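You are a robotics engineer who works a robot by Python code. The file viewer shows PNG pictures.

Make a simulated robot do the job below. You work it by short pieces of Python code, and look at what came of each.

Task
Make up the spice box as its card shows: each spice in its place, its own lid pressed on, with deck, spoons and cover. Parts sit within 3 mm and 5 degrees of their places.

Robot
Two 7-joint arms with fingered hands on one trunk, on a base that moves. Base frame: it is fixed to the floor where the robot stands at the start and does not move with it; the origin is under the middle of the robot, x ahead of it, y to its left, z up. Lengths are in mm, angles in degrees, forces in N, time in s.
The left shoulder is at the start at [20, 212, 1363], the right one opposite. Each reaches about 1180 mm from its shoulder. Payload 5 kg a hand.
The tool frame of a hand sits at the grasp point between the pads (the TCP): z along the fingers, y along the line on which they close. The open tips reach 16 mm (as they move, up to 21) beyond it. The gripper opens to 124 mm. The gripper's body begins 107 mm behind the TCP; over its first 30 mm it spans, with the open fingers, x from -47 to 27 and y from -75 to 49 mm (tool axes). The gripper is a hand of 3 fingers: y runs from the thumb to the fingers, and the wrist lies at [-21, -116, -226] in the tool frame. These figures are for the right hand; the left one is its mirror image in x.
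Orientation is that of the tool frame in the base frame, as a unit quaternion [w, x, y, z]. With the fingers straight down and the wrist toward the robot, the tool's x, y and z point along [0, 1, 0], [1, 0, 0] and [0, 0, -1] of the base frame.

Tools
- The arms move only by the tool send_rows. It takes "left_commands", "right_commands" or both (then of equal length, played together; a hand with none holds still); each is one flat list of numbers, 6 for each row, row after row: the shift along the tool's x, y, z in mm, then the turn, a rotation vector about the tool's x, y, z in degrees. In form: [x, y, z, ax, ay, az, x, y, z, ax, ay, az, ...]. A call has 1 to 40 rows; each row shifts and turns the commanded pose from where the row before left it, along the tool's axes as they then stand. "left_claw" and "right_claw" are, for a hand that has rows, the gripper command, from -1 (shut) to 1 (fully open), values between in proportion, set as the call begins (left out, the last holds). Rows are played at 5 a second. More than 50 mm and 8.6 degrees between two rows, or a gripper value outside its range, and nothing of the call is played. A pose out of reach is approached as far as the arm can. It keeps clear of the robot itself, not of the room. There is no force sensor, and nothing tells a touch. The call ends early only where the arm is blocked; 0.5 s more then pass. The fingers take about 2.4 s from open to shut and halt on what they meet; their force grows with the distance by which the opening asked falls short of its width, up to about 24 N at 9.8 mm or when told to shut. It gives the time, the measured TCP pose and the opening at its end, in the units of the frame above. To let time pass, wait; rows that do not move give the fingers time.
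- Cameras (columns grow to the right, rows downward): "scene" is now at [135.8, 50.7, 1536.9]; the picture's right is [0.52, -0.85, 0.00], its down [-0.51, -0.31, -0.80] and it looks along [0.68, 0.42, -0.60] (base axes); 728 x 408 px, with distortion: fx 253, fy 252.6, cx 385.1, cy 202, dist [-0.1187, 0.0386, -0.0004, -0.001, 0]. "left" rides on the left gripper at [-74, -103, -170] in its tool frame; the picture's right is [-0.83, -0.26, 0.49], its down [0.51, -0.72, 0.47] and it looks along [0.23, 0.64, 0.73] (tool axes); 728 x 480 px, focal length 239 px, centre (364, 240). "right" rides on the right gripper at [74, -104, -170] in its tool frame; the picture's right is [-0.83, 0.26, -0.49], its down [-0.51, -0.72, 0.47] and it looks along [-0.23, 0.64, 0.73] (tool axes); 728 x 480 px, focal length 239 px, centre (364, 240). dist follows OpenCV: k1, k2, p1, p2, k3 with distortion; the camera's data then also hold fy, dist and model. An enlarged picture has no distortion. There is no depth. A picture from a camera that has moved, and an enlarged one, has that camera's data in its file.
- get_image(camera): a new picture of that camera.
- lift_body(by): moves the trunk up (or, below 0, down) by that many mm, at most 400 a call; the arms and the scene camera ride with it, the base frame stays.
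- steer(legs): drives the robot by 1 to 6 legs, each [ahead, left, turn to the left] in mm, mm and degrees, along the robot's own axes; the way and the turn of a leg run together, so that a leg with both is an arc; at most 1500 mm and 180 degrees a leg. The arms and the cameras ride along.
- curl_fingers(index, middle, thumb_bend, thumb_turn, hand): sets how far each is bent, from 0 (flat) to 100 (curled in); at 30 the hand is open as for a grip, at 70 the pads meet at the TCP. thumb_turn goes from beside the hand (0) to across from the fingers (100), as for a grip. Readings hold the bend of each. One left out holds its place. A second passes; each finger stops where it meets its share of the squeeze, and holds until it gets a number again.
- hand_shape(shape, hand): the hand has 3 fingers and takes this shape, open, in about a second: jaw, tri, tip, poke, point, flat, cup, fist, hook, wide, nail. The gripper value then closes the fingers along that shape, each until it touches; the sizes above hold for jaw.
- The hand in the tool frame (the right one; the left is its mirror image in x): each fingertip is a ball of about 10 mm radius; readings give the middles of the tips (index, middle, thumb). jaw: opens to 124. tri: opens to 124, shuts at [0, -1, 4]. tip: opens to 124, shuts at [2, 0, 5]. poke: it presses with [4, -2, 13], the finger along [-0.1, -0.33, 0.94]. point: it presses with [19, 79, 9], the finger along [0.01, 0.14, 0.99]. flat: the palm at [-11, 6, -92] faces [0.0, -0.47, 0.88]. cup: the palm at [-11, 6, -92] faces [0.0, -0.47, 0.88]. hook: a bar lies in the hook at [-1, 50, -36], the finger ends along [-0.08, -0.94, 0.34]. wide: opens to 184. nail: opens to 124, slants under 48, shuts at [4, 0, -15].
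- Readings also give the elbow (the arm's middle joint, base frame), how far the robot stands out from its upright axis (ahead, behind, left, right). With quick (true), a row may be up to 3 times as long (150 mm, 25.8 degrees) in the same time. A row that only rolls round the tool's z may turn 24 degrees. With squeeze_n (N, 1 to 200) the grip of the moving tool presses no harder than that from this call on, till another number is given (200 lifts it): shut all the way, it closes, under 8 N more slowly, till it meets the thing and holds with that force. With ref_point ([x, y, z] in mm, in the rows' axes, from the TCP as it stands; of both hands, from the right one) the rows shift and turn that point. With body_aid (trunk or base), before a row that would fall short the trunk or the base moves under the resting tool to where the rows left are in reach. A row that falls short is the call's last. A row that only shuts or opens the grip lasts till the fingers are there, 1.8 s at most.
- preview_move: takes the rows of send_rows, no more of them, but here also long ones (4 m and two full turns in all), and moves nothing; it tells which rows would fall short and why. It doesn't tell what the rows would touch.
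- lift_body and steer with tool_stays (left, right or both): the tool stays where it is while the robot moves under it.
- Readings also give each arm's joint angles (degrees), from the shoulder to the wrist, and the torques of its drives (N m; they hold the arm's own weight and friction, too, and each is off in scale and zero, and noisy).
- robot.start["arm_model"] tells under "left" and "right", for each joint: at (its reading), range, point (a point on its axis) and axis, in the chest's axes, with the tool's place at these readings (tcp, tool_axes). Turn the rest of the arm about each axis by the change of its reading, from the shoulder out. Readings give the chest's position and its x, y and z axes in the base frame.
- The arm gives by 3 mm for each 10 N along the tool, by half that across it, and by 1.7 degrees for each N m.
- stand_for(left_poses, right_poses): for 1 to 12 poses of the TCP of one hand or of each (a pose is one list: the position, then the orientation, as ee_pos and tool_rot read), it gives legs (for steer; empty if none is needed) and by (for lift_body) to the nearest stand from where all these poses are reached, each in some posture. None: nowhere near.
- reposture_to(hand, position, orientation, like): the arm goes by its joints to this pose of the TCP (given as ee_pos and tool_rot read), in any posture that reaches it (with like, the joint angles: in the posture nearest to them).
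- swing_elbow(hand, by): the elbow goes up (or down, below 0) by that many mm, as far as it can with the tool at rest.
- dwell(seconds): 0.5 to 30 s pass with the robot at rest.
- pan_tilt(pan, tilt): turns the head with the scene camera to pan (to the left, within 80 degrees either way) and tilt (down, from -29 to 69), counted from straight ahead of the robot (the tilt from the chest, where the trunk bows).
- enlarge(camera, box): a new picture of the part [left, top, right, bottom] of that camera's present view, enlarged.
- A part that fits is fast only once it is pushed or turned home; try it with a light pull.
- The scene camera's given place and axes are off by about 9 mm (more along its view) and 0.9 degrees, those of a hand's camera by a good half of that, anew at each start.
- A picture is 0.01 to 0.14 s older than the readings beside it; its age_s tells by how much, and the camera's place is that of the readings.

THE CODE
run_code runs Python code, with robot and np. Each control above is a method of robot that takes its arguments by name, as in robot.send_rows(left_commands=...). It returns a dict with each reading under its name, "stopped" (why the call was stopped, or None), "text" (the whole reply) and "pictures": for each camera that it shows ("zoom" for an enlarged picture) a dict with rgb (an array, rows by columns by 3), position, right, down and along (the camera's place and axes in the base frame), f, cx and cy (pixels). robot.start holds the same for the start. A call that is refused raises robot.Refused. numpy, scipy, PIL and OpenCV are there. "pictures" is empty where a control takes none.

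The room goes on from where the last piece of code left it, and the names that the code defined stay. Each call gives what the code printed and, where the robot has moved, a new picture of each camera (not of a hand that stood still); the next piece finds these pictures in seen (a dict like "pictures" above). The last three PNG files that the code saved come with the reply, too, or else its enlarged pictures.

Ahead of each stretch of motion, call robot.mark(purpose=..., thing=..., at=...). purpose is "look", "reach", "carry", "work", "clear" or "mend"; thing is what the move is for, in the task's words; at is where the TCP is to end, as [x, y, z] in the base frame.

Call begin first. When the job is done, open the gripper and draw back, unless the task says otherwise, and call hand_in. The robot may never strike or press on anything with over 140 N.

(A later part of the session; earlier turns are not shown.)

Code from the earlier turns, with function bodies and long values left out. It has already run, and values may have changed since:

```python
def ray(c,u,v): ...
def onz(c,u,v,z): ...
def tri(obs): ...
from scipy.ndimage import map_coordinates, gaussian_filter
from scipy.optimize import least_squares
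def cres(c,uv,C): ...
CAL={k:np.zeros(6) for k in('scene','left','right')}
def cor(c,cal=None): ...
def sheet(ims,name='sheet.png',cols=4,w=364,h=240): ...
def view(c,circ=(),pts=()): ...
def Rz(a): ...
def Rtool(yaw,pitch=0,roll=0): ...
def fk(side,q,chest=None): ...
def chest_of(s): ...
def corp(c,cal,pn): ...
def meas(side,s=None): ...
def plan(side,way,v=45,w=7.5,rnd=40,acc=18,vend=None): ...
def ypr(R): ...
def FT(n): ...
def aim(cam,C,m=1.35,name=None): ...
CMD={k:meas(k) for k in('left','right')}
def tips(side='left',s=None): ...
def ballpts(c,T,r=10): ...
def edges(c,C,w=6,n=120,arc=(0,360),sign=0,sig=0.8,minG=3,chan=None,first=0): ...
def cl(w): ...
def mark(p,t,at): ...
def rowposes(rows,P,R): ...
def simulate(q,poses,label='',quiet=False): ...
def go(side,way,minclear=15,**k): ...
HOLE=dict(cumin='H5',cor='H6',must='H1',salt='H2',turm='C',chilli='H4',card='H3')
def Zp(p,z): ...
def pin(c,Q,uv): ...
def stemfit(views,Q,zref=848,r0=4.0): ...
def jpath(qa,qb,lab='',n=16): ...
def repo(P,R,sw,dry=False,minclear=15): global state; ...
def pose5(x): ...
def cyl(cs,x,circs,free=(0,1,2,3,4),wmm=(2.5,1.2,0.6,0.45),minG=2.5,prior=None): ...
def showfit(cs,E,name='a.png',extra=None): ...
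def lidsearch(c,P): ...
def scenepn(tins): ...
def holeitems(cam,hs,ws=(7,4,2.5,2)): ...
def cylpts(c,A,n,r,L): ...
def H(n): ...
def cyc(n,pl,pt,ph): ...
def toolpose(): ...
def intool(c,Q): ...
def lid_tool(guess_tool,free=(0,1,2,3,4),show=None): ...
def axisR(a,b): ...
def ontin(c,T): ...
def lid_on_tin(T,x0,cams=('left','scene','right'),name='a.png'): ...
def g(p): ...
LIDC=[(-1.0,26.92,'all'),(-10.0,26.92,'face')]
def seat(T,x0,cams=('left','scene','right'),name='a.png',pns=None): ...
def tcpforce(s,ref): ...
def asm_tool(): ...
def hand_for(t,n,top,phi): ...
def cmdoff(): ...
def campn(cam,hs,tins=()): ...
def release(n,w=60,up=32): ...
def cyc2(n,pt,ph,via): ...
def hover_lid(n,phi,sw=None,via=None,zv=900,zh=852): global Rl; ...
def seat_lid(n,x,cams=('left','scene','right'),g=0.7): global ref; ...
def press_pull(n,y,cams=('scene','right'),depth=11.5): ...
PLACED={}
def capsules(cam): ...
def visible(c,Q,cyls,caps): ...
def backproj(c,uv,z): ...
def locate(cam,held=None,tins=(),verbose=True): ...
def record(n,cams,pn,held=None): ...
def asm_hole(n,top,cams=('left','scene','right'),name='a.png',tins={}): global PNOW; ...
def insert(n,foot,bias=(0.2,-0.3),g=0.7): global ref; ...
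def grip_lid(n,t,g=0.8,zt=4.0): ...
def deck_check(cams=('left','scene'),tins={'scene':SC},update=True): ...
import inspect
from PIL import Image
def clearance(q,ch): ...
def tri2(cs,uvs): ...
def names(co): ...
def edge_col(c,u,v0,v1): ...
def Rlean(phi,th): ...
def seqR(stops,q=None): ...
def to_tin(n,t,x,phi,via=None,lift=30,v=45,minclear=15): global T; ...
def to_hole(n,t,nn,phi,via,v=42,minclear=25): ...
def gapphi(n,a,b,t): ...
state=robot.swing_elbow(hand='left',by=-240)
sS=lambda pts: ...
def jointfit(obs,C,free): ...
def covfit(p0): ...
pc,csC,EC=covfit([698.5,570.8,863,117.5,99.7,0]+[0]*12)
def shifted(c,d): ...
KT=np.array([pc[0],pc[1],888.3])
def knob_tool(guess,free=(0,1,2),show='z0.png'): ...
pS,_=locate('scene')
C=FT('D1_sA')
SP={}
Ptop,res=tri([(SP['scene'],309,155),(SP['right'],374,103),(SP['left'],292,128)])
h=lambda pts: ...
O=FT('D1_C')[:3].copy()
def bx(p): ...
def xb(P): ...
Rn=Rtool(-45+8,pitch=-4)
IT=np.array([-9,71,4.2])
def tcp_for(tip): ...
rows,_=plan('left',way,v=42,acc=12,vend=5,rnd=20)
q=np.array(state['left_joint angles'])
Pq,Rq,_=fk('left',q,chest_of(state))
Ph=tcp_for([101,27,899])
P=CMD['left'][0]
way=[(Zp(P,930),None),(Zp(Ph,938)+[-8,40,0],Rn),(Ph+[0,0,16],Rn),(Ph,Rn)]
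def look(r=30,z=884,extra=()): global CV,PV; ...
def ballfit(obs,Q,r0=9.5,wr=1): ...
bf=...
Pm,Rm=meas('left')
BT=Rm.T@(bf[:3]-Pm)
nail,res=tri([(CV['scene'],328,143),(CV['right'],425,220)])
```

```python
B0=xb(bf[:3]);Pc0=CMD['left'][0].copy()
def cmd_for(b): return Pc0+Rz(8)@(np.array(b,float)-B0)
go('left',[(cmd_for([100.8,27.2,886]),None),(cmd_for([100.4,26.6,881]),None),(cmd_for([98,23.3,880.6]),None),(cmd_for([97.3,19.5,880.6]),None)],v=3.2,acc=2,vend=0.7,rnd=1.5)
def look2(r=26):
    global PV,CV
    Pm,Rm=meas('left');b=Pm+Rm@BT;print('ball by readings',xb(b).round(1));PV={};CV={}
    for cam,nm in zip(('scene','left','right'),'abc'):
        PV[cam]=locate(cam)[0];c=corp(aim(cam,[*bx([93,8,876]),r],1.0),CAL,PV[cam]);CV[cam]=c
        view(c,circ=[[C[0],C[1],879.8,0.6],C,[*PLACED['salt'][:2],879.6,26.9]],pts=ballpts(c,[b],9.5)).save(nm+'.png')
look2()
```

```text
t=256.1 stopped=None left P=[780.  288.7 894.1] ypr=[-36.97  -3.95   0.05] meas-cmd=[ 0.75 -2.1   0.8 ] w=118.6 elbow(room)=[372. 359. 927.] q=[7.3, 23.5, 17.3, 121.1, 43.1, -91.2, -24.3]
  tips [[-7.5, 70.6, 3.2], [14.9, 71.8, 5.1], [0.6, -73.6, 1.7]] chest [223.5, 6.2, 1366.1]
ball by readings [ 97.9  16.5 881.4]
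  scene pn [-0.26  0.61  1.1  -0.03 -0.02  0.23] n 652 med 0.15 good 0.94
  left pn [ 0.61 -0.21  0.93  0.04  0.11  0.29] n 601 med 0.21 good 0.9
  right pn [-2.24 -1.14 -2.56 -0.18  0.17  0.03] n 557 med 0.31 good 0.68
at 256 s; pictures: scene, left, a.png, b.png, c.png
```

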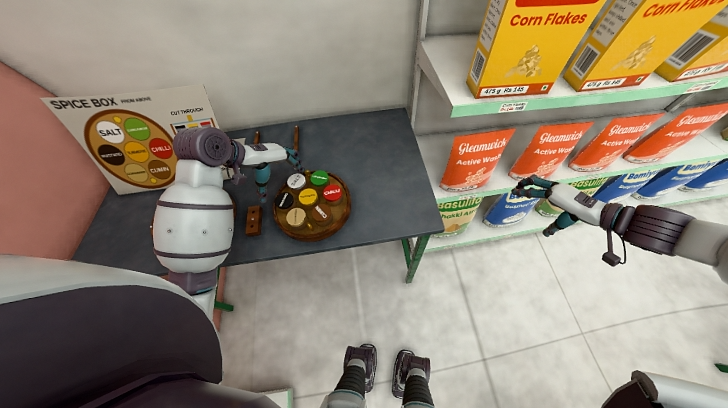

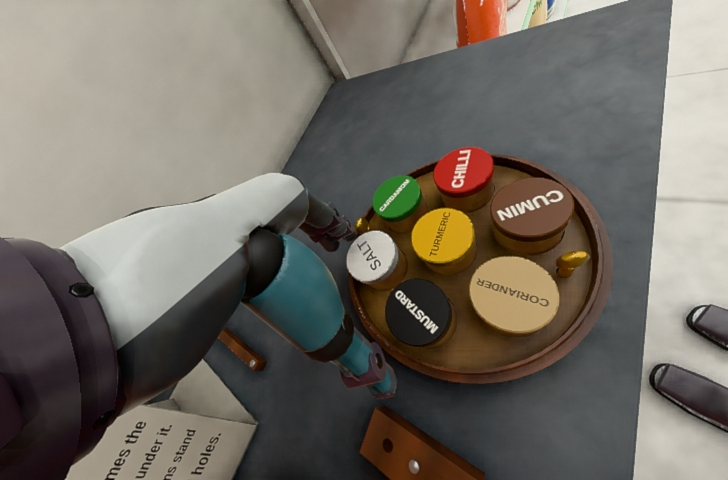

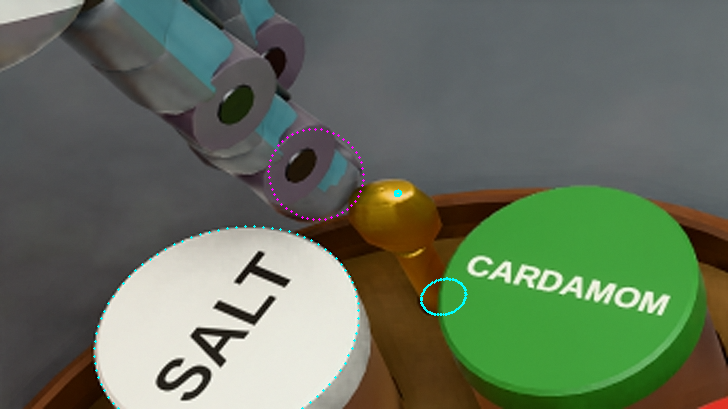

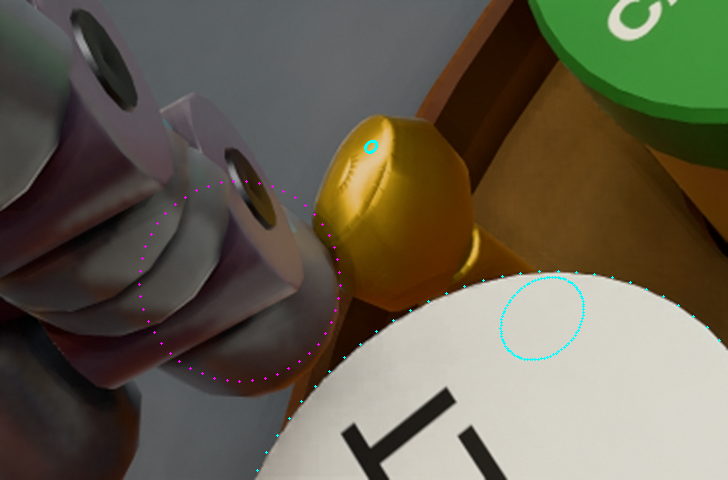

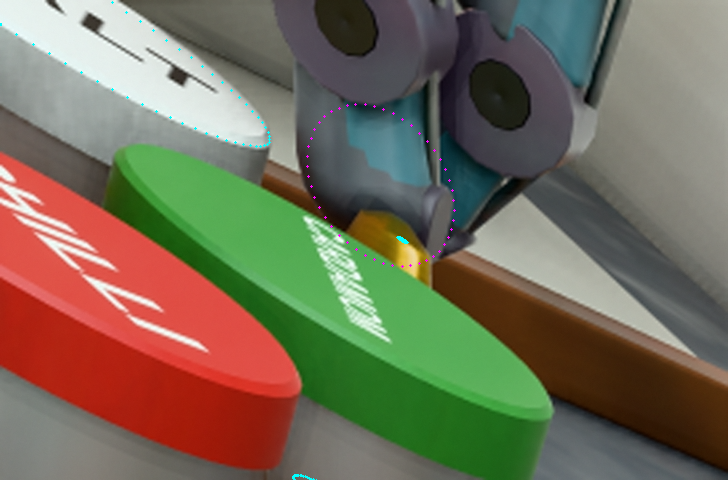

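```python
Q,res=tri([(CV['scene'],386,188),(CV['left'],355,171),(CV['right'],382,215)]);print('top',xb(Q),res)
bf2=ballfit([(CV['scene'],[(280,213),(312,221),(340,211)]),(CV['left'],[(190,385),(240,396),(295,378),(330,335),(340,290)]),(CV['right'],[(297,150),(308,190),(325,215)])],meas('left')[0]+meas('left')[1]@BT)
SP['s3']=corp(aim('scene',[*bx([91,1,860]),12],1.3),CAL,PV['scene']);SP['l3']=corp(aim('left',[*bx([91,1,865]),13],1.4),CAL,PV['left'])
cs=[C]+[[C[0],C[1],z,0.4] for z in(850,860,870,879.8)]
view(SP['s3'],circ=cs).resize((1456,818),Image.LANCZOS).save('a.png');view(SP['l3'],circ=cs).save('b.png')
```

```text
top [ 90.6    2.8  881.14] [1.28 0.45 1.  ]
ball [ 96.9  18.  882.3] r 9.66 [ 0.  -0.1  0.1  0.1  0.1  0.2  0.1  0.2 -0.2 -0.2 -0.2  0.2]
at 256 s; pictures: a.png, b.png
```

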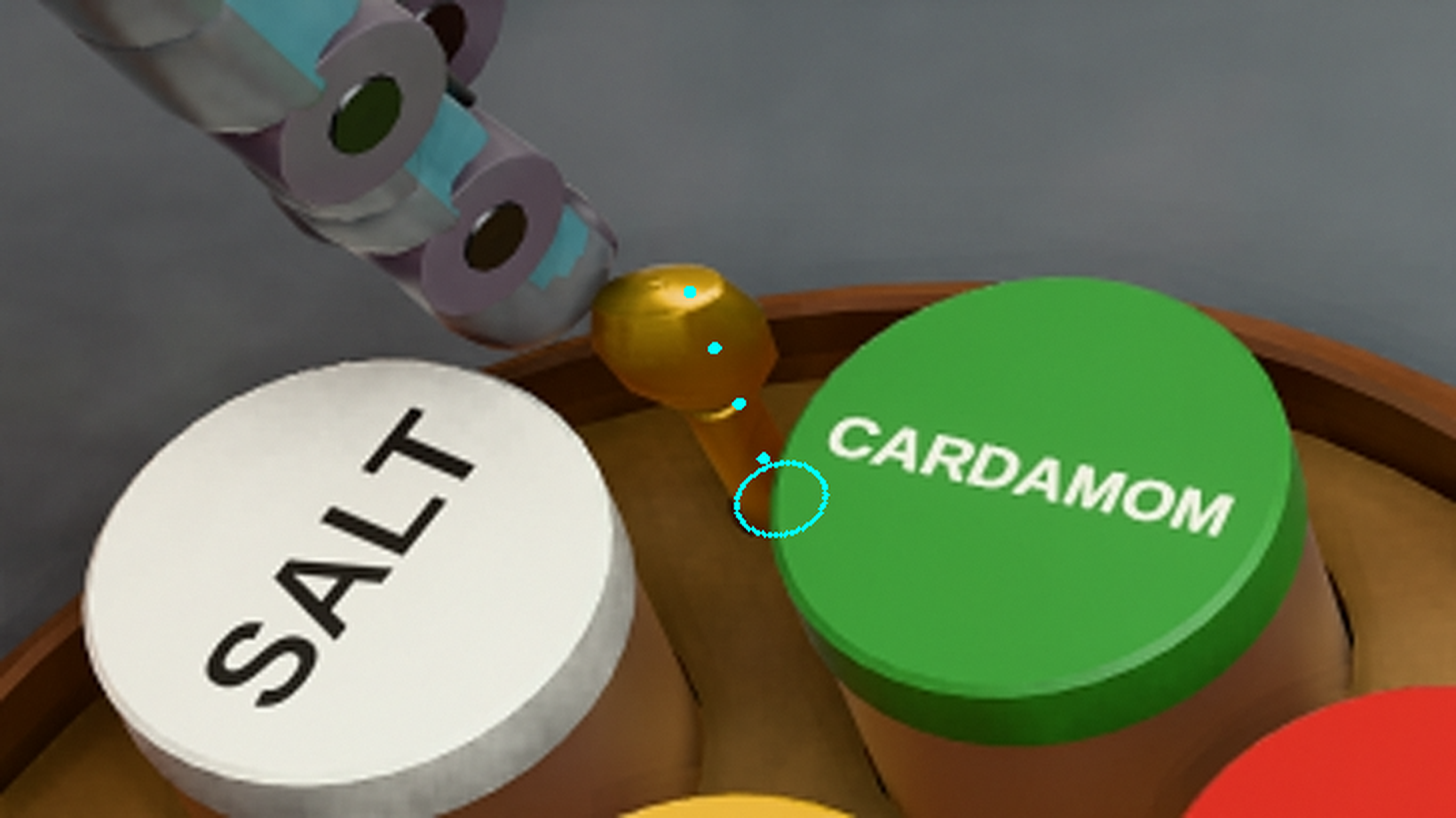

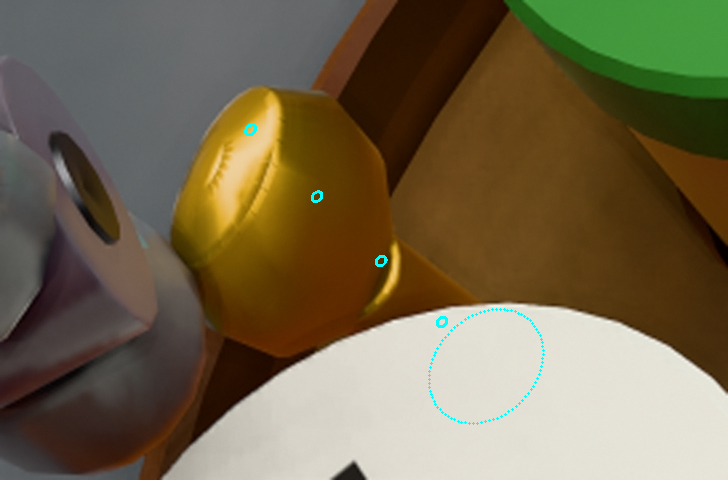

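```python
go('left',[(CMD['left'][0]+Rz(8)@np.array([-0.2,-4.0,-0.6]),None)],v=1.2,acc=0.8,vend=0.5)
look2()
```

```text
t=257.3 stopped=None left P=[780.  285.1 894.1] ypr=[-36.97  -3.95   0.05] meas-cmd=[ 0.39 -1.71  1.4 ] w=118.6 elbow(room)=[373. 352. 927.] q=[7.3, 23.3, 16.8, 121.2, 42.7, -91.1, -24.0]
  tips [[-7.5, 70.6, 3.2], [14.9, 71.8, 5.1], [0.6, -73.6, 1.7]] chest [223.6, 6.2, 1366.1]
ball by readings [ 97.4  12.9 881.4]
  scene pn [-0.34  0.69  1.12 -0.02 -0.02  0.23] n 651 med 0.15 good 0.94
  left pn [ 0.16 -0.11  0.59 -0.03  0.16  0.22] n 593 med 0.2 good 0.89
  right pn [-2.56 -0.74 -2.41 -0.15  0.18  0.05] n 500 med 0.19 good 0.78
at 257 s; pictures: scene, left, a.png, b.png, c.png
```

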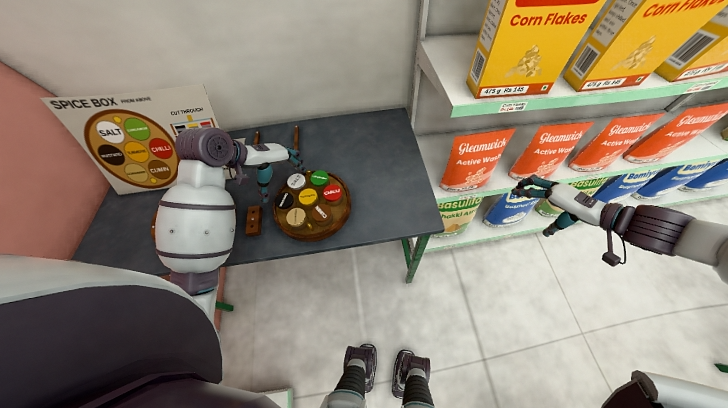

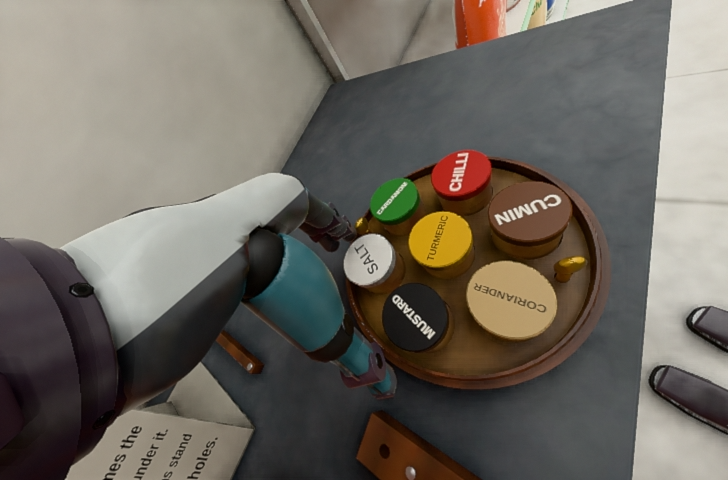

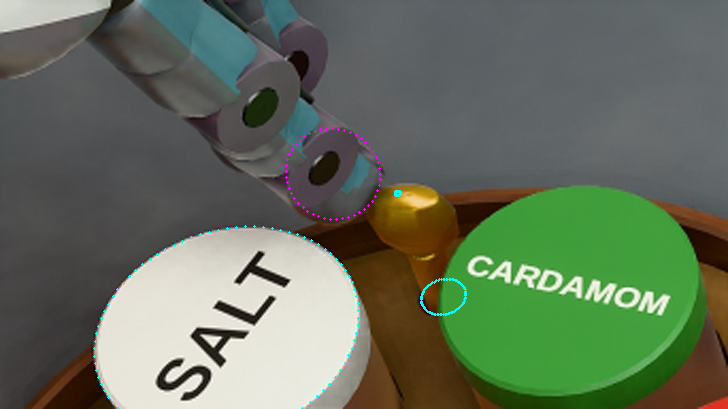

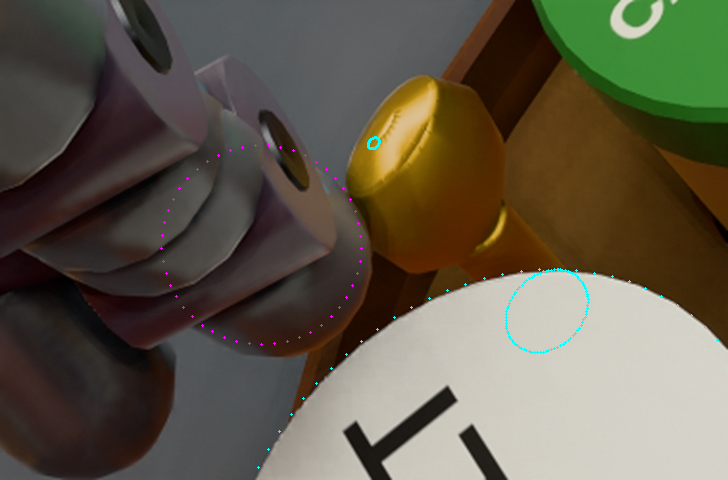

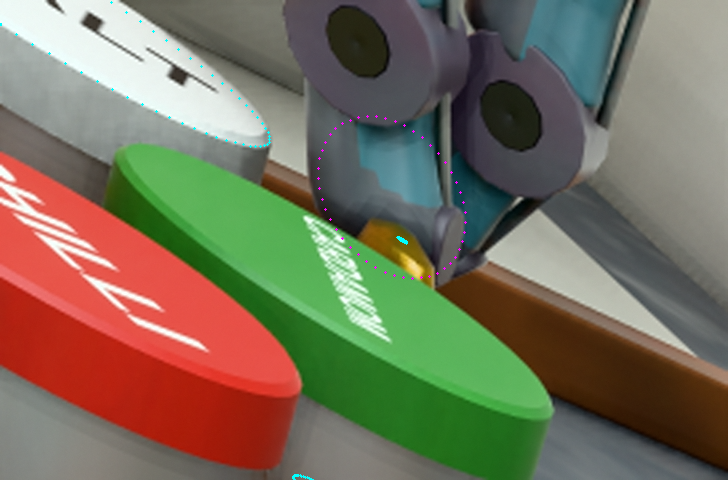

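```python
Q,res=tri([(CV['scene'],408,192),(CV['left'],393,132),(CV['right'],392,226)]);print('top',xb(Q),res)
print('on z 880.5',xb(onz(CV['scene'],408,192,880.5)),xb(onz(CV['left'],393,132,880.5)))
SP['s3']=corp(aim('scene',[*bx([91,1,860]),12],1.3),CAL,PV['scene']);SP['l3']=corp(aim('left',[*bx([91,1,865]),13],1.4),CAL,PV['left'])
view(SP['s3'],circ=cs).resize((1456,818),Image.LANCZOS).save('a.png');view(SP['l3'],circ=cs).save('b.png')
```

```text
top [ 88.81  -1.72 881.16] [1.26 0.76 0.65]
on z 880.5 [ 90.33  -2.46 880.5 ] [ 88.81  -1.22 880.5 ]
at 257 s; pictures: a.png, b.png
```

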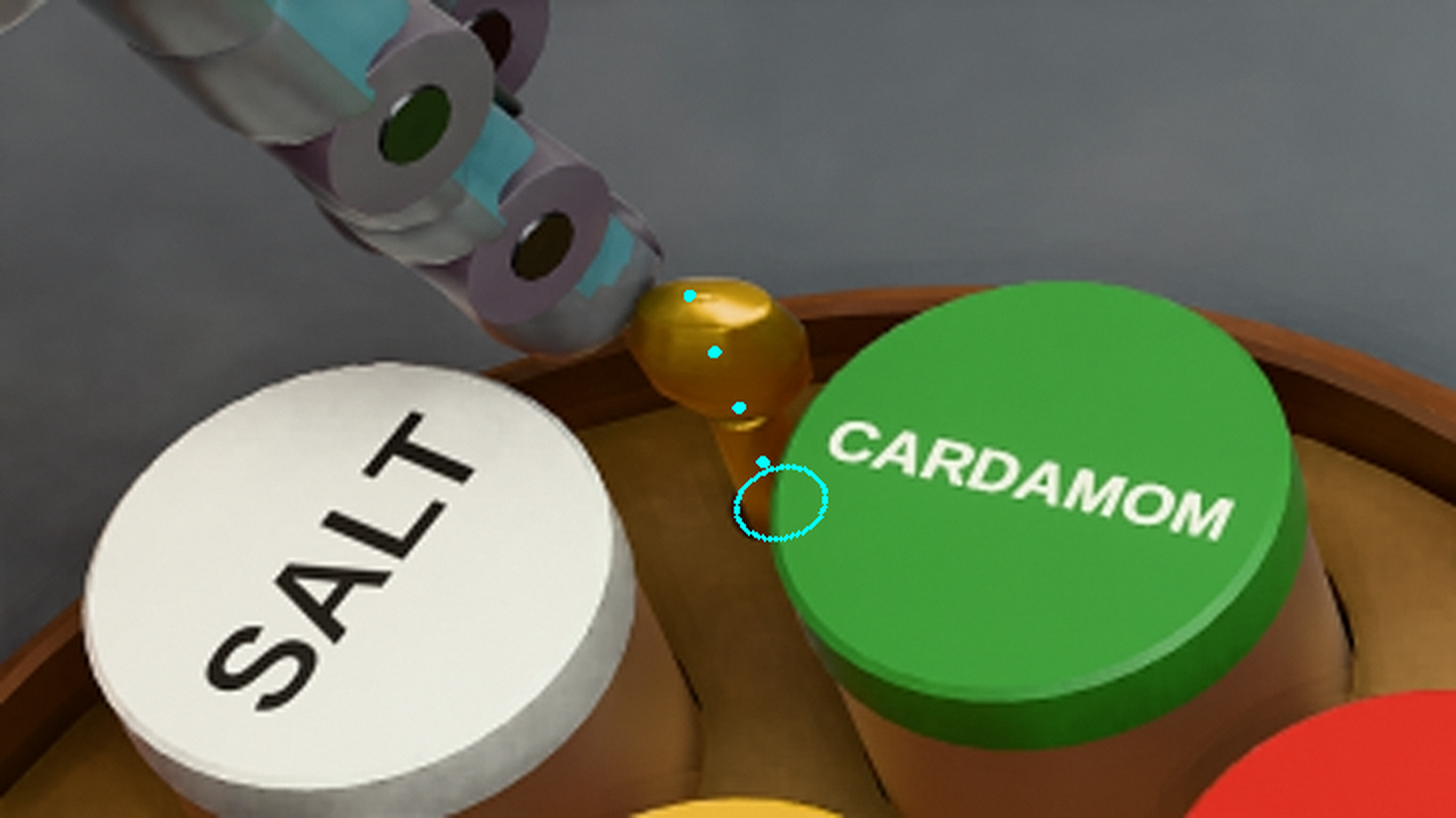

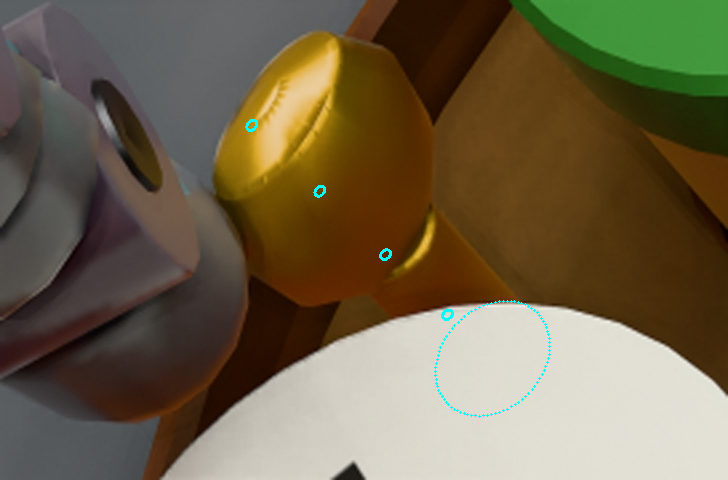

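```python
P=CMD['left'][0].copy();mark('clear','spoon',P+Rz(8)@np.array([4,8,24]))
go('left',[(P+Rz(8)@np.array([2.6,4.6,0.5]),None),(P+Rz(8)@np.array([4,8,6]),None),(P+Rz(8)@np.array([4,9,24]),None)],v=7,acc=1.0,vend=7,rnd=2)
look2()
SP['s3']=corp(aim('scene',[*bx([91,1,860]),12],1.3),CAL,PV['scene']);SP['l3']=corp(aim('left',[*bx([91,1,865]),13],1.4),CAL,PV['left']);SP['r3']=corp(aim('right',[*bx([91,1,872]),13],1.4),CAL,PV['right'])
view(SP['s3'],circ=cs).resize((1456,818),Image.LANCZOS).save('a.png');view(SP['l3'],circ=cs).save('b.png');view(SP['r3'],circ=cs).save('c.png')
```

```text
t=259.3 stopped=None left P=[782.  296.  916.9] ypr=[-36.77  -3.74  -0.05] meas-cmd=[-0.32 -0.28  0.2 ] w=118.6 elbow(room)=[387. 363. 928.] q=[8.9, 24.5, 18.3, 122.1, 44.5, -93.8, -23.4]
  tips [[-7.5, 70.6, 3.2], [14.9, 71.8, 5.1], [0.6, -73.6, 1.7]] chest [224.8, 6.2, 1364.8]
ball by readings [101.1  23.6 904.4]
  scene pn [-0.14  0.6   1.16 -0.03 -0.03  0.23] n 657 med 0.15 good 0.94
  left pn [ 0.78 -0.38  0.38 -0.06  0.03  0.21] n 604 med 0.22 good 0.9
  right pn [-0.91 -2.59 -2.96 -0.3   0.09 -0.08] n 567 med 0.58 good 0.51
at 259 s; pictures: scene, left, a.png, b.png, c.png
```

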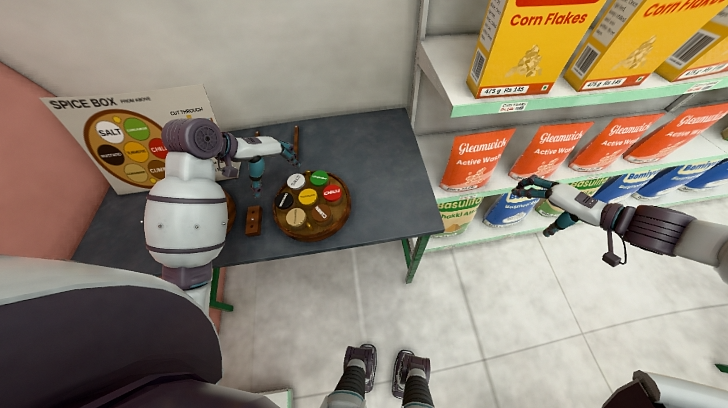

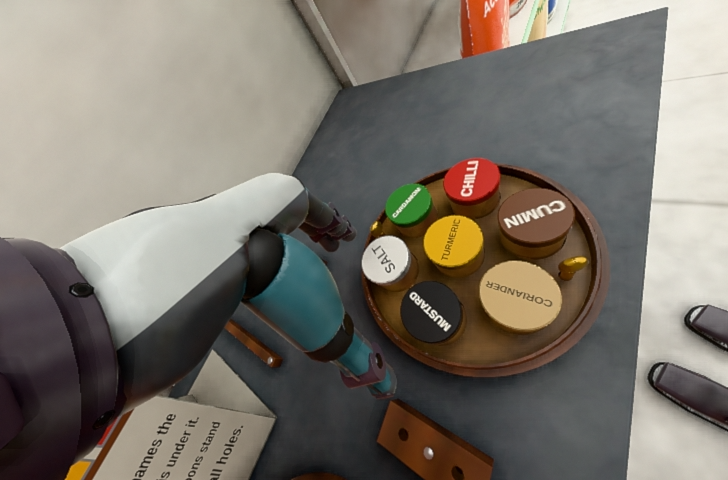

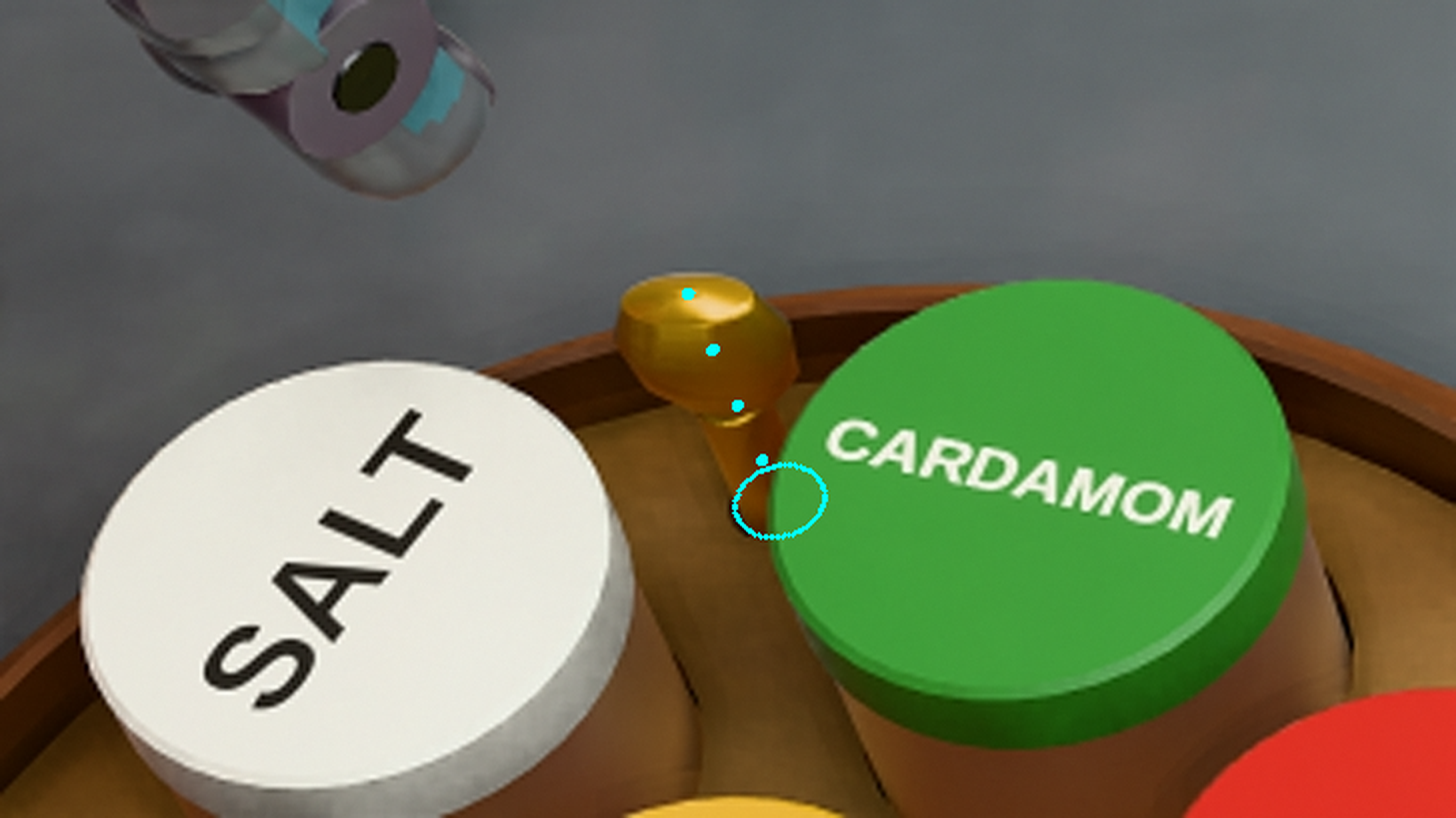

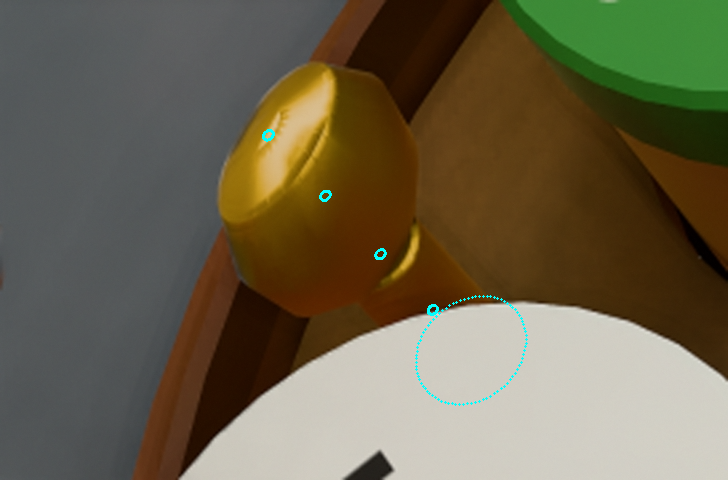

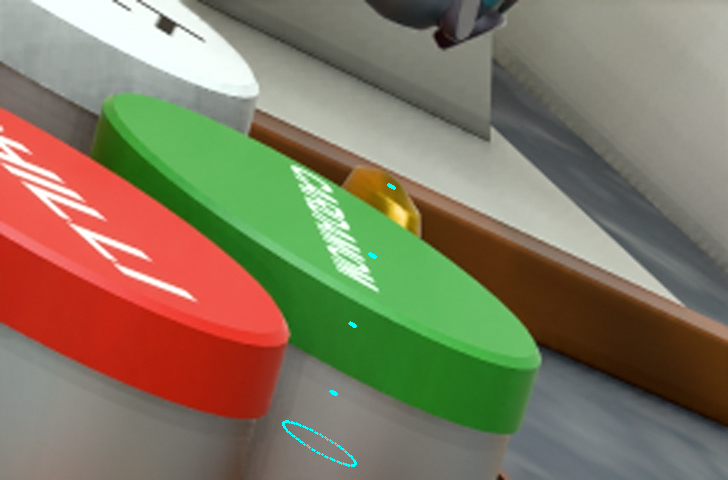

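```python
print('spoon top',xb(tri([(SP['s3'],688/2,292/2),(SP['l3'],274,136)])[0]))
Rl=Rtool(-10+8);Pk=np.array([698.6,568.3,885.5]);mark('reach','cover',Pk)
way=[(np.array([750,420,940.]),Rtool(-28+8)),(Zp(Pk,938)+[3,-22,0],Rl),(Zp(Pk,915),Rl),(Zp(Pk,886.5),Rl)]
go('left',way,claw=cl(48),v=40,acc=12,vend=3,rnd=22)
P,R=toolpose();x,t=knob_tool(R.T@(KT+[0,0,1.0]-P))
view(cor(aim('scene',[*Zp(KT,880),30],1.5))).save('a.png')
```

```text
spoon top [ 90.88  -0.17 879.77]
t=262.9 stopped=None left P=[698.2 568.8 884.7] ypr=[-1.94  0.16 -0.16] meas-cmd=[-0.4  0.5 -1.8] w=49.5 elbow(room)=[273. 384. 935.] q=[-4.3, 20.4, 49.7, 115.8, 44.0, -83.8, -22.6]
  tips [[-8.9, 33.4, 4.7], [15.6, 34.2, 5.1], [-0.6, -35.3, 3.5]] chest [224.7, 6.2, 1364.8]
knob [699.89 572.13 887.13   0.     0.  ] (138, 0.06, 0.85) in tool [ 3.26  0.12 -2.48]
at 263 s; pictures: scene, left, z0.png, a.png
```

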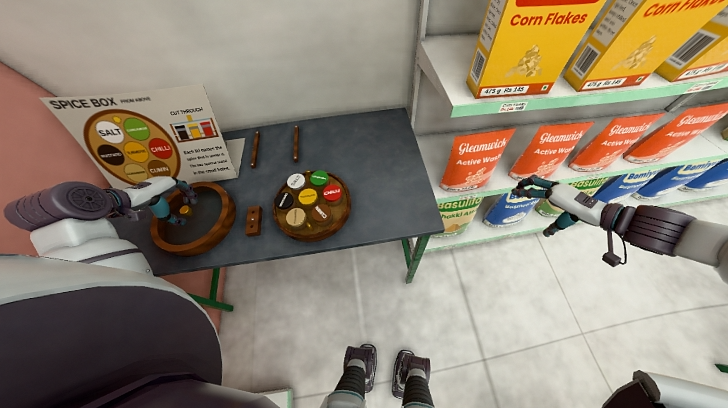

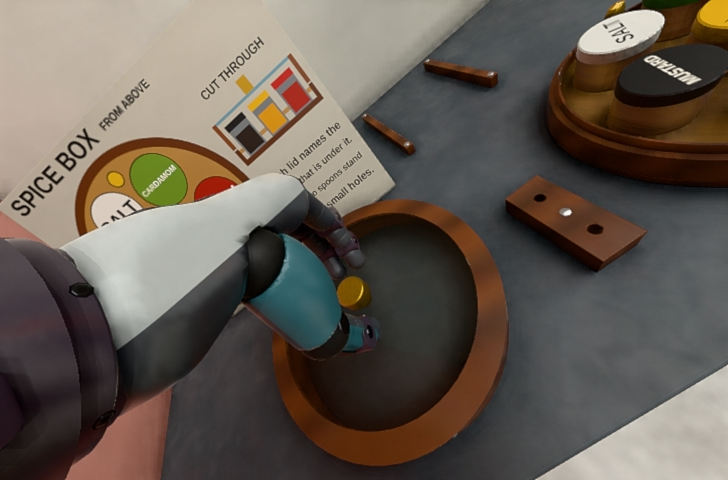

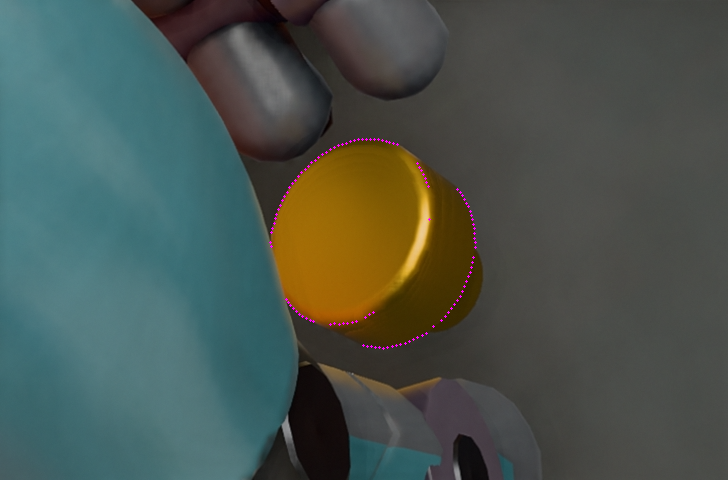

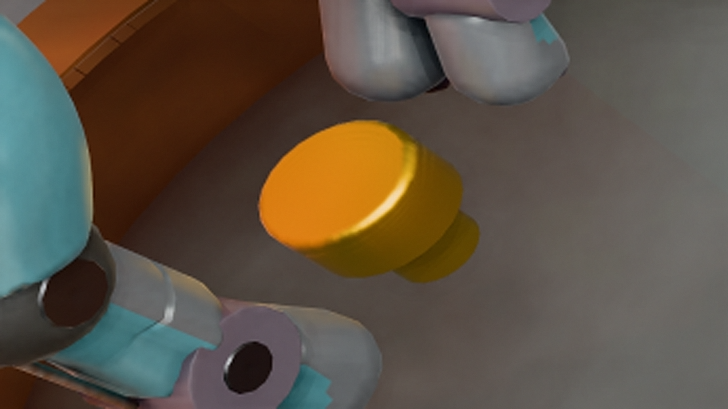

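```python
ref0=state
go('left',[],claw=-1,hold=8,squeeze=24);ref=state
COVC=[(0,118.1,'all'),(0,100.0,'all'),(-46,118.1,'face')]
def cover_fit(x0,cams,pn={},m=1.1,wmm=(5,3,1.5,.8,.6),name='a.png',free=(0,1,2,3,4)):
    cs=[corp(aim(cam,[x0[0],x0[1],x0[2]-20,122],m),CAL,pn.get(cam,np.zeros(6))) for cam in cams]
    x,E,s=cyl(cs,x0,COVC,wmm=wmm,minG=3,free=free);showfit(cs,E,name);return x,s,cs
xc,s,cs_=cover_fit([pc[0],pc[1],862.5,0,0],('left',));tc=intool(cs_[0],xc[:3]);print(xc,s,tc)
if state['left_gripper_width']>12:
    mark('carry','cover',Zp(FT('E_s')[:3],915))
    go('left',[(CMD['left'][0]+[0,0,16],None)],v=6,acc=2.5);print('force',tcpforce(state,ref))
    P,R=toolpose();xc,s,cs_=cover_fit([*(P+R@tc),0,0],('left',));tc=intool(cs_[0],xc[:3]);print('left',xc,s,tc)
    xs,s,_=cover_fit(xc,('scene',),pn={'scene':locate('scene')[0]},name='b.png');print('scene',xs,s)
```

```text
t=266.1 stopped=None left P=[698.2 568.7 884.8] ypr=[-1.94  0.25 -0.24] meas-cmd=[-0.4  0.4 -1.7] w=20.6 elbow(room)=[276. 384. 931.] q=[-4.3, 20.4, 49.8, 115.9, 44.1, -83.8, -22.7]
  tips [[-8.1, 16.8, 3.9], [15.6, 16.6, 3.9], [0.0, -22.0, 2.8]] chest [224.8, 6.3, 1364.8]
[700.31 571.85 861.89  -0.06   0.03] (196, 0.07, 0.92) [ 3.25  0.5  22.81]
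t=267.6 stopped=None left P=[699.2 567.6 899.9] ypr=[-1.94  0.16 -0.16] meas-cmd=[ 0.6 -0.7 -2.6] w=19.5 elbow(room)=[278. 389. 932.] q=[-4.2, 21.3, 50.2, 117.2, 44.5, -85.4, -21.3]
  tips [[-8.6, 17.9, 4.2], [15.6, 15.9, 4.2], [-1.6, -20.7, 2.3]] chest [224.9, 6.4, 1364.8]
force [ 1.91  0.81 -3.49]
left [700.44 572.52 879.13   1.25   0.15] (201, 0.07, 0.95) [ 2.85  1.11 22.83]
  scene pn [-0.08  0.51  1.17 -0.03 -0.03  0.22] n 654 med 0.16 good 0.95
scene [701.15 571.38 878.24   1.44  -0.01] (253, 0.04, 0.96)
at 268 s; pictures: scene, left, a.png, b.png
```

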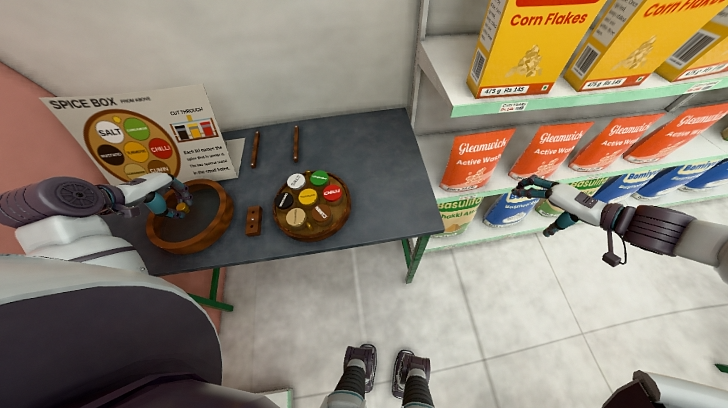

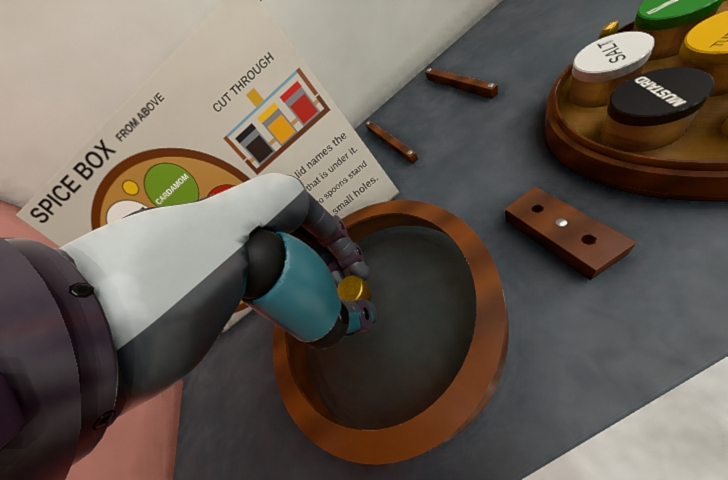

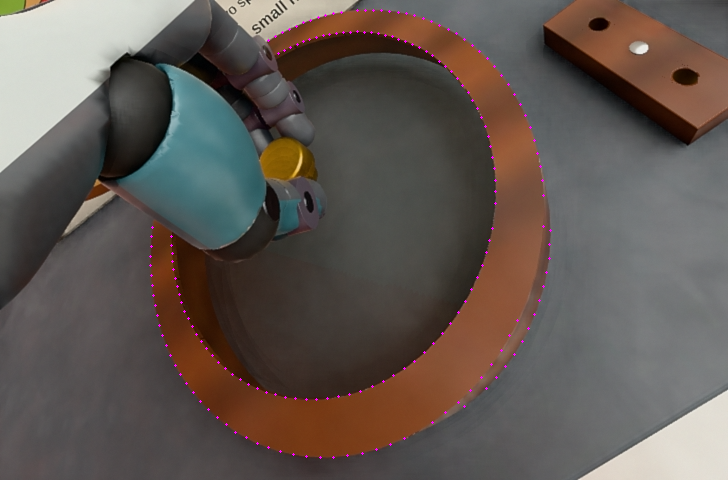

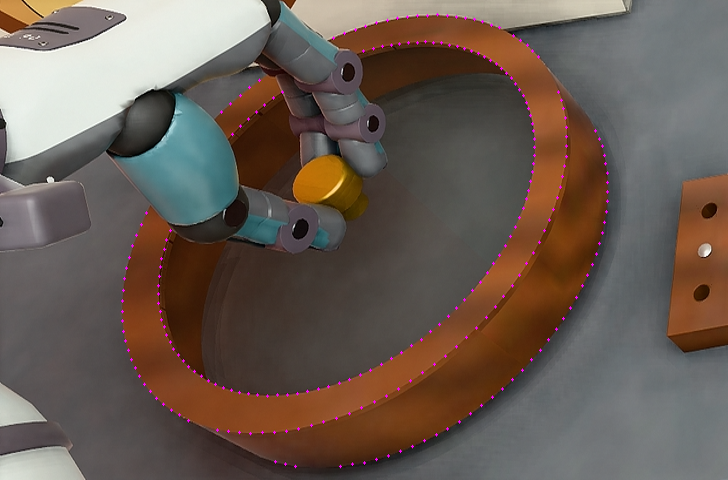

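```python
nn=(meas('left')[1].T@pose5(np.array([*xc[:3],1.35,0.07]))[1])[:,2]
Bc=FT('E_s')[:3];Pt,Rt=hand_for(tc,nn,Zp(Bc,914),-62);print(Pt,ypr(Rt));P=CMD['left'][0].copy()
way=[(Zp(P,978)+[0,-6,0],None),(Zp(Pt,980)+[0,4,0],Rt),(Zp(Pt,955),Rt),(Pt,Rt)]
rows,_=plan('left',way,v=32,w=5.5,acc=6,vend=3,rnd=18);q=np.array(state['left_joint angles']);Pq,Rq,_=fk('left',q,chest_of(state));simulate(q,rowposes(rows,Pq,Rq),'plan');print(len(rows))
print(np.round([p for p,_ in rowposes(rows,P,CMD['left'][1])]).astype(int).tolist())
go('left',way,v=32,w=5.5,acc=6,vend=3,rnd=18)
P,R=toolpose();xc,s,cs_=cover_fit([*(P+R@tc),0,0],('left',));tc=intool(cs_[0],xc[:3]);print('left',xc,s,tc)
```

```text
[734.33 207.38 936.79] [-54.     1.51  -0.04]
plan q [  6  24  13 129  53 -93 -29] elbow [369 366 927] near {'upper-Lshelf': 45, 'fore-Lshelf': 45} limit j4 12
22
[[699, 568, 908], [699, 567, 920], [699, 565, 938], [699, 564, 961], [700, 549, 978], [703, 518, 978], [706, 487, 978], [709, 455, 979], [713, 424, 979], [716, 393, 979], [719, 361, 979], [722, 330, 979], [725, 300, 979], [728, 274, 980], [730, 250, 980], [732, 230, 980], [734, 215, 977], [734, 209, 966], [734, 208, 955], [734, 207, 946], [734, 207, 940], [734, 207, 937]]
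t=272.5 stopped=None left P=[734.1 206.7 937. ] ypr=[-54.     1.78  -0.1 ] meas-cmd=[-0.23 -0.68  0.21] w=18.6 elbow(room)=[368. 361. 926.] q=[6.3, 24.0, 13.4, 129.1, 53.1, -92.9, -29.6]
  tips [[-8.6, 17.9, 4.2], [15.6, 15.9, 4.2], [-1.6, -20.7, 2.3]] chest [225.0, 4.8, 1366.6]
left [737.88 208.51 913.09   0.05   0.45] (198, 0.07, 0.89) [ 2.34  1.   23.37]
at 272 s; pictures: scene, left, a.png
```

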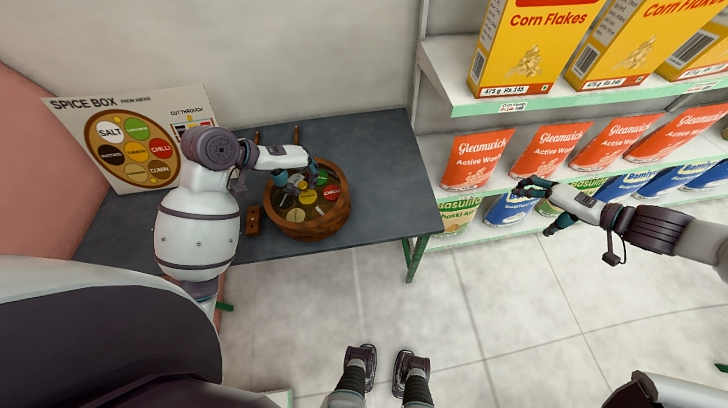

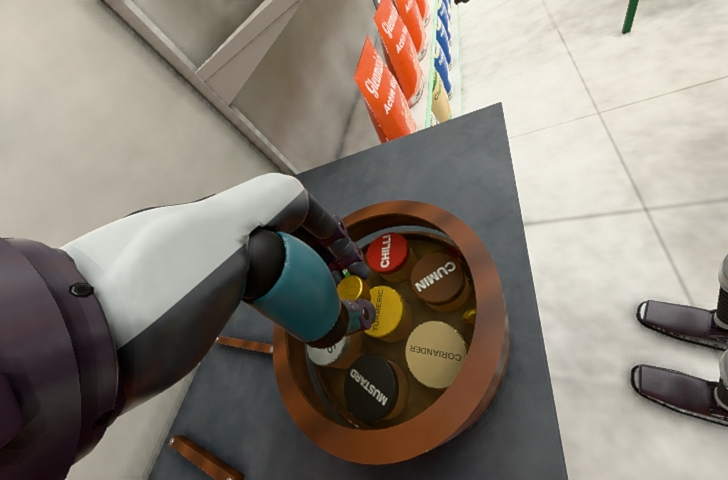

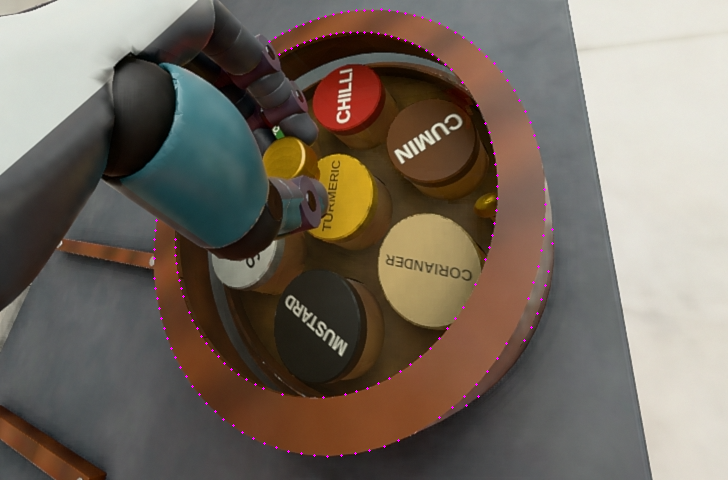

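```python
def ringfree(c,Q,xc):
    D=c['position']-Q;ok=np.ones(len(Q),bool)
    for z in np.linspace(xc[2]-47,xc[2]+1,25):
        s=(z-Q[:,2])/D[:,2];r=np.linalg.norm((Q+D*s[:,None])[:,:2]-xc[:2],axis=1)
        ok&=~((s>0)&(r<120)&(r>(98 if z>xc[2]-6 else 109)))
    return ok
def locate2(cam,xc,p0=None):
    raw=aim(cam,[*FT('E_s')[:2],862,122],1.05);raw[('blur',0.8)]=gaussian_filter(raw['rgb'].astype(float),(.8,.8,0));caps=capsules(cam)
    p=np.zeros(6) if p0 is None else p0.copy();B=FT('E_s');az=np.degrees(np.arctan2(*(raw['position']-B[:3])[1::-1]))
    cy={n:(q[0],q[1],842,881,27.6) for n,q in PLACED.items()};cy['knob']=(xc[0],xc[1],xc[2]-2,xc[2]+27,15)
    fe=[(np.array([q[0],q[1],q[2]-1,26.92]),dict(minG=3,n=80),n) for n,q in PLACED.items()]
    fe+=[(B,dict(minG=2,arc=(az-75,az+75),n=140),None)]
    for w in(2.0,1.2,0.8,0.6):
        c=corp(raw,CAL,p);it=[]
        for C_,kw,own in fe:
            k=c['f']/((C_[:3]-c['position'])@c['along']);uv=edges(c,C_,w=max(1.5,w*k),**kw)
            if len(uv)==0: continue
            Q=backproj(c,uv,C_[2]);ok=visible(c,Q,[v for n,v in cy.items() if n!=own],caps)&ringfree(c,Q,xc)
            if ok.sum()>5: it.append((raw,C_,uv[ok]))
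        def g(p): return np.concatenate([cres(corp(c_,CAL,p),uv,C_)/0.4*0.5 for c_,C_,uv in it]+[p/np.array([1.5]*3+[.15]*3)])
        s=least_squares(g,p,loss='cauchy',f_scale=max(0.6,w*0.8));p=s.x
    r=np.abs(s.fun[:-6])*0.8;print(' ',cam,'pn',p,'n',len(r),'med',round(np.median(r),2),'good',round((r<0.6).mean(),2))
    return p,[q for _,_,uv in it for q in uv]
def cover_on_box(x0,cams=('left','scene','right'),name='a.png'):
    global PC
    PC={};pts={}
    for cam in cams: PC[cam],pts[cam]=locate2(cam,x0,PV.get(cam))
    cs=[corp(aim(cam,[x0[0],x0[1],x0[2]-30,125],1.1),CAL,PC[cam]) for cam in cams]
    for cam,c in zip(cams,cs):
        y,_,s=cyl([c],x0,COVC,wmm=(3,1.5,.8,.6),minG=3);Pp,Rr=pose5(y);print('   alone',cam,'bottom - shoulder',Pp+Rr@[0,0,-46]-Bc,y[3:],s)
    x,E,s=cyl(cs,x0,COVC,wmm=(3,1.5,.8,.6),minG=3);Pp,Rr=pose5(x);bot=Pp+Rr@[0,0,-46];print('bottom - shoulder',bot-Bc,'lean',x[3:],s)
    ims=[view(c,pts=[p for e in E if e[0]==i for p in e[2]],circ=[FT('E_s')]) for i,c in enumerate(cs)];sheet(ims,name,cols=2,w=728,h=480)
    return x,bot
xc,bot=cover_on_box(xc)
view(corp(aim('right',[*(Bc[:2]+[-40,-110]),858,40],1.2),CAL,PC['right']),circ=[FT('E_s'),[*Bc[:2],853.4,110]]).resize((1456,960)).save('b.png')
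```

```text
left pn [-2.87 -1.56 -0.83 -0.29  0.8   0.01] n 277 med 0.31 good 0.75
  scene pn [-0.24 -0.76  0.23 -0.14  0.01  0.2 ] n 393 med 0.18 good 0.88
  right pn [-0.41 -0.11  0.13  0.02  0.01 -0.06] n 92 med 0.15 good 0.9
   alone left bottom - shoulder [-1.32  0.65 21.59] [0.79 0.22] (195, 0.08, 0.91)
   alone scene bottom - shoulder [-0.28  0.69 20.03] [0.12 0.16] (227, 0.06, 0.91)
   alone right bottom - shoulder [-0.81  0.72 20.6 ] [0.02 0.21] (178, 0.05, 0.96)
bottom - shoulder [-0.5   0.52 20.58] lean [0.03 0.23] (591, 0.13, 0.71)
at 272 s; pictures: a.png, b.png
```

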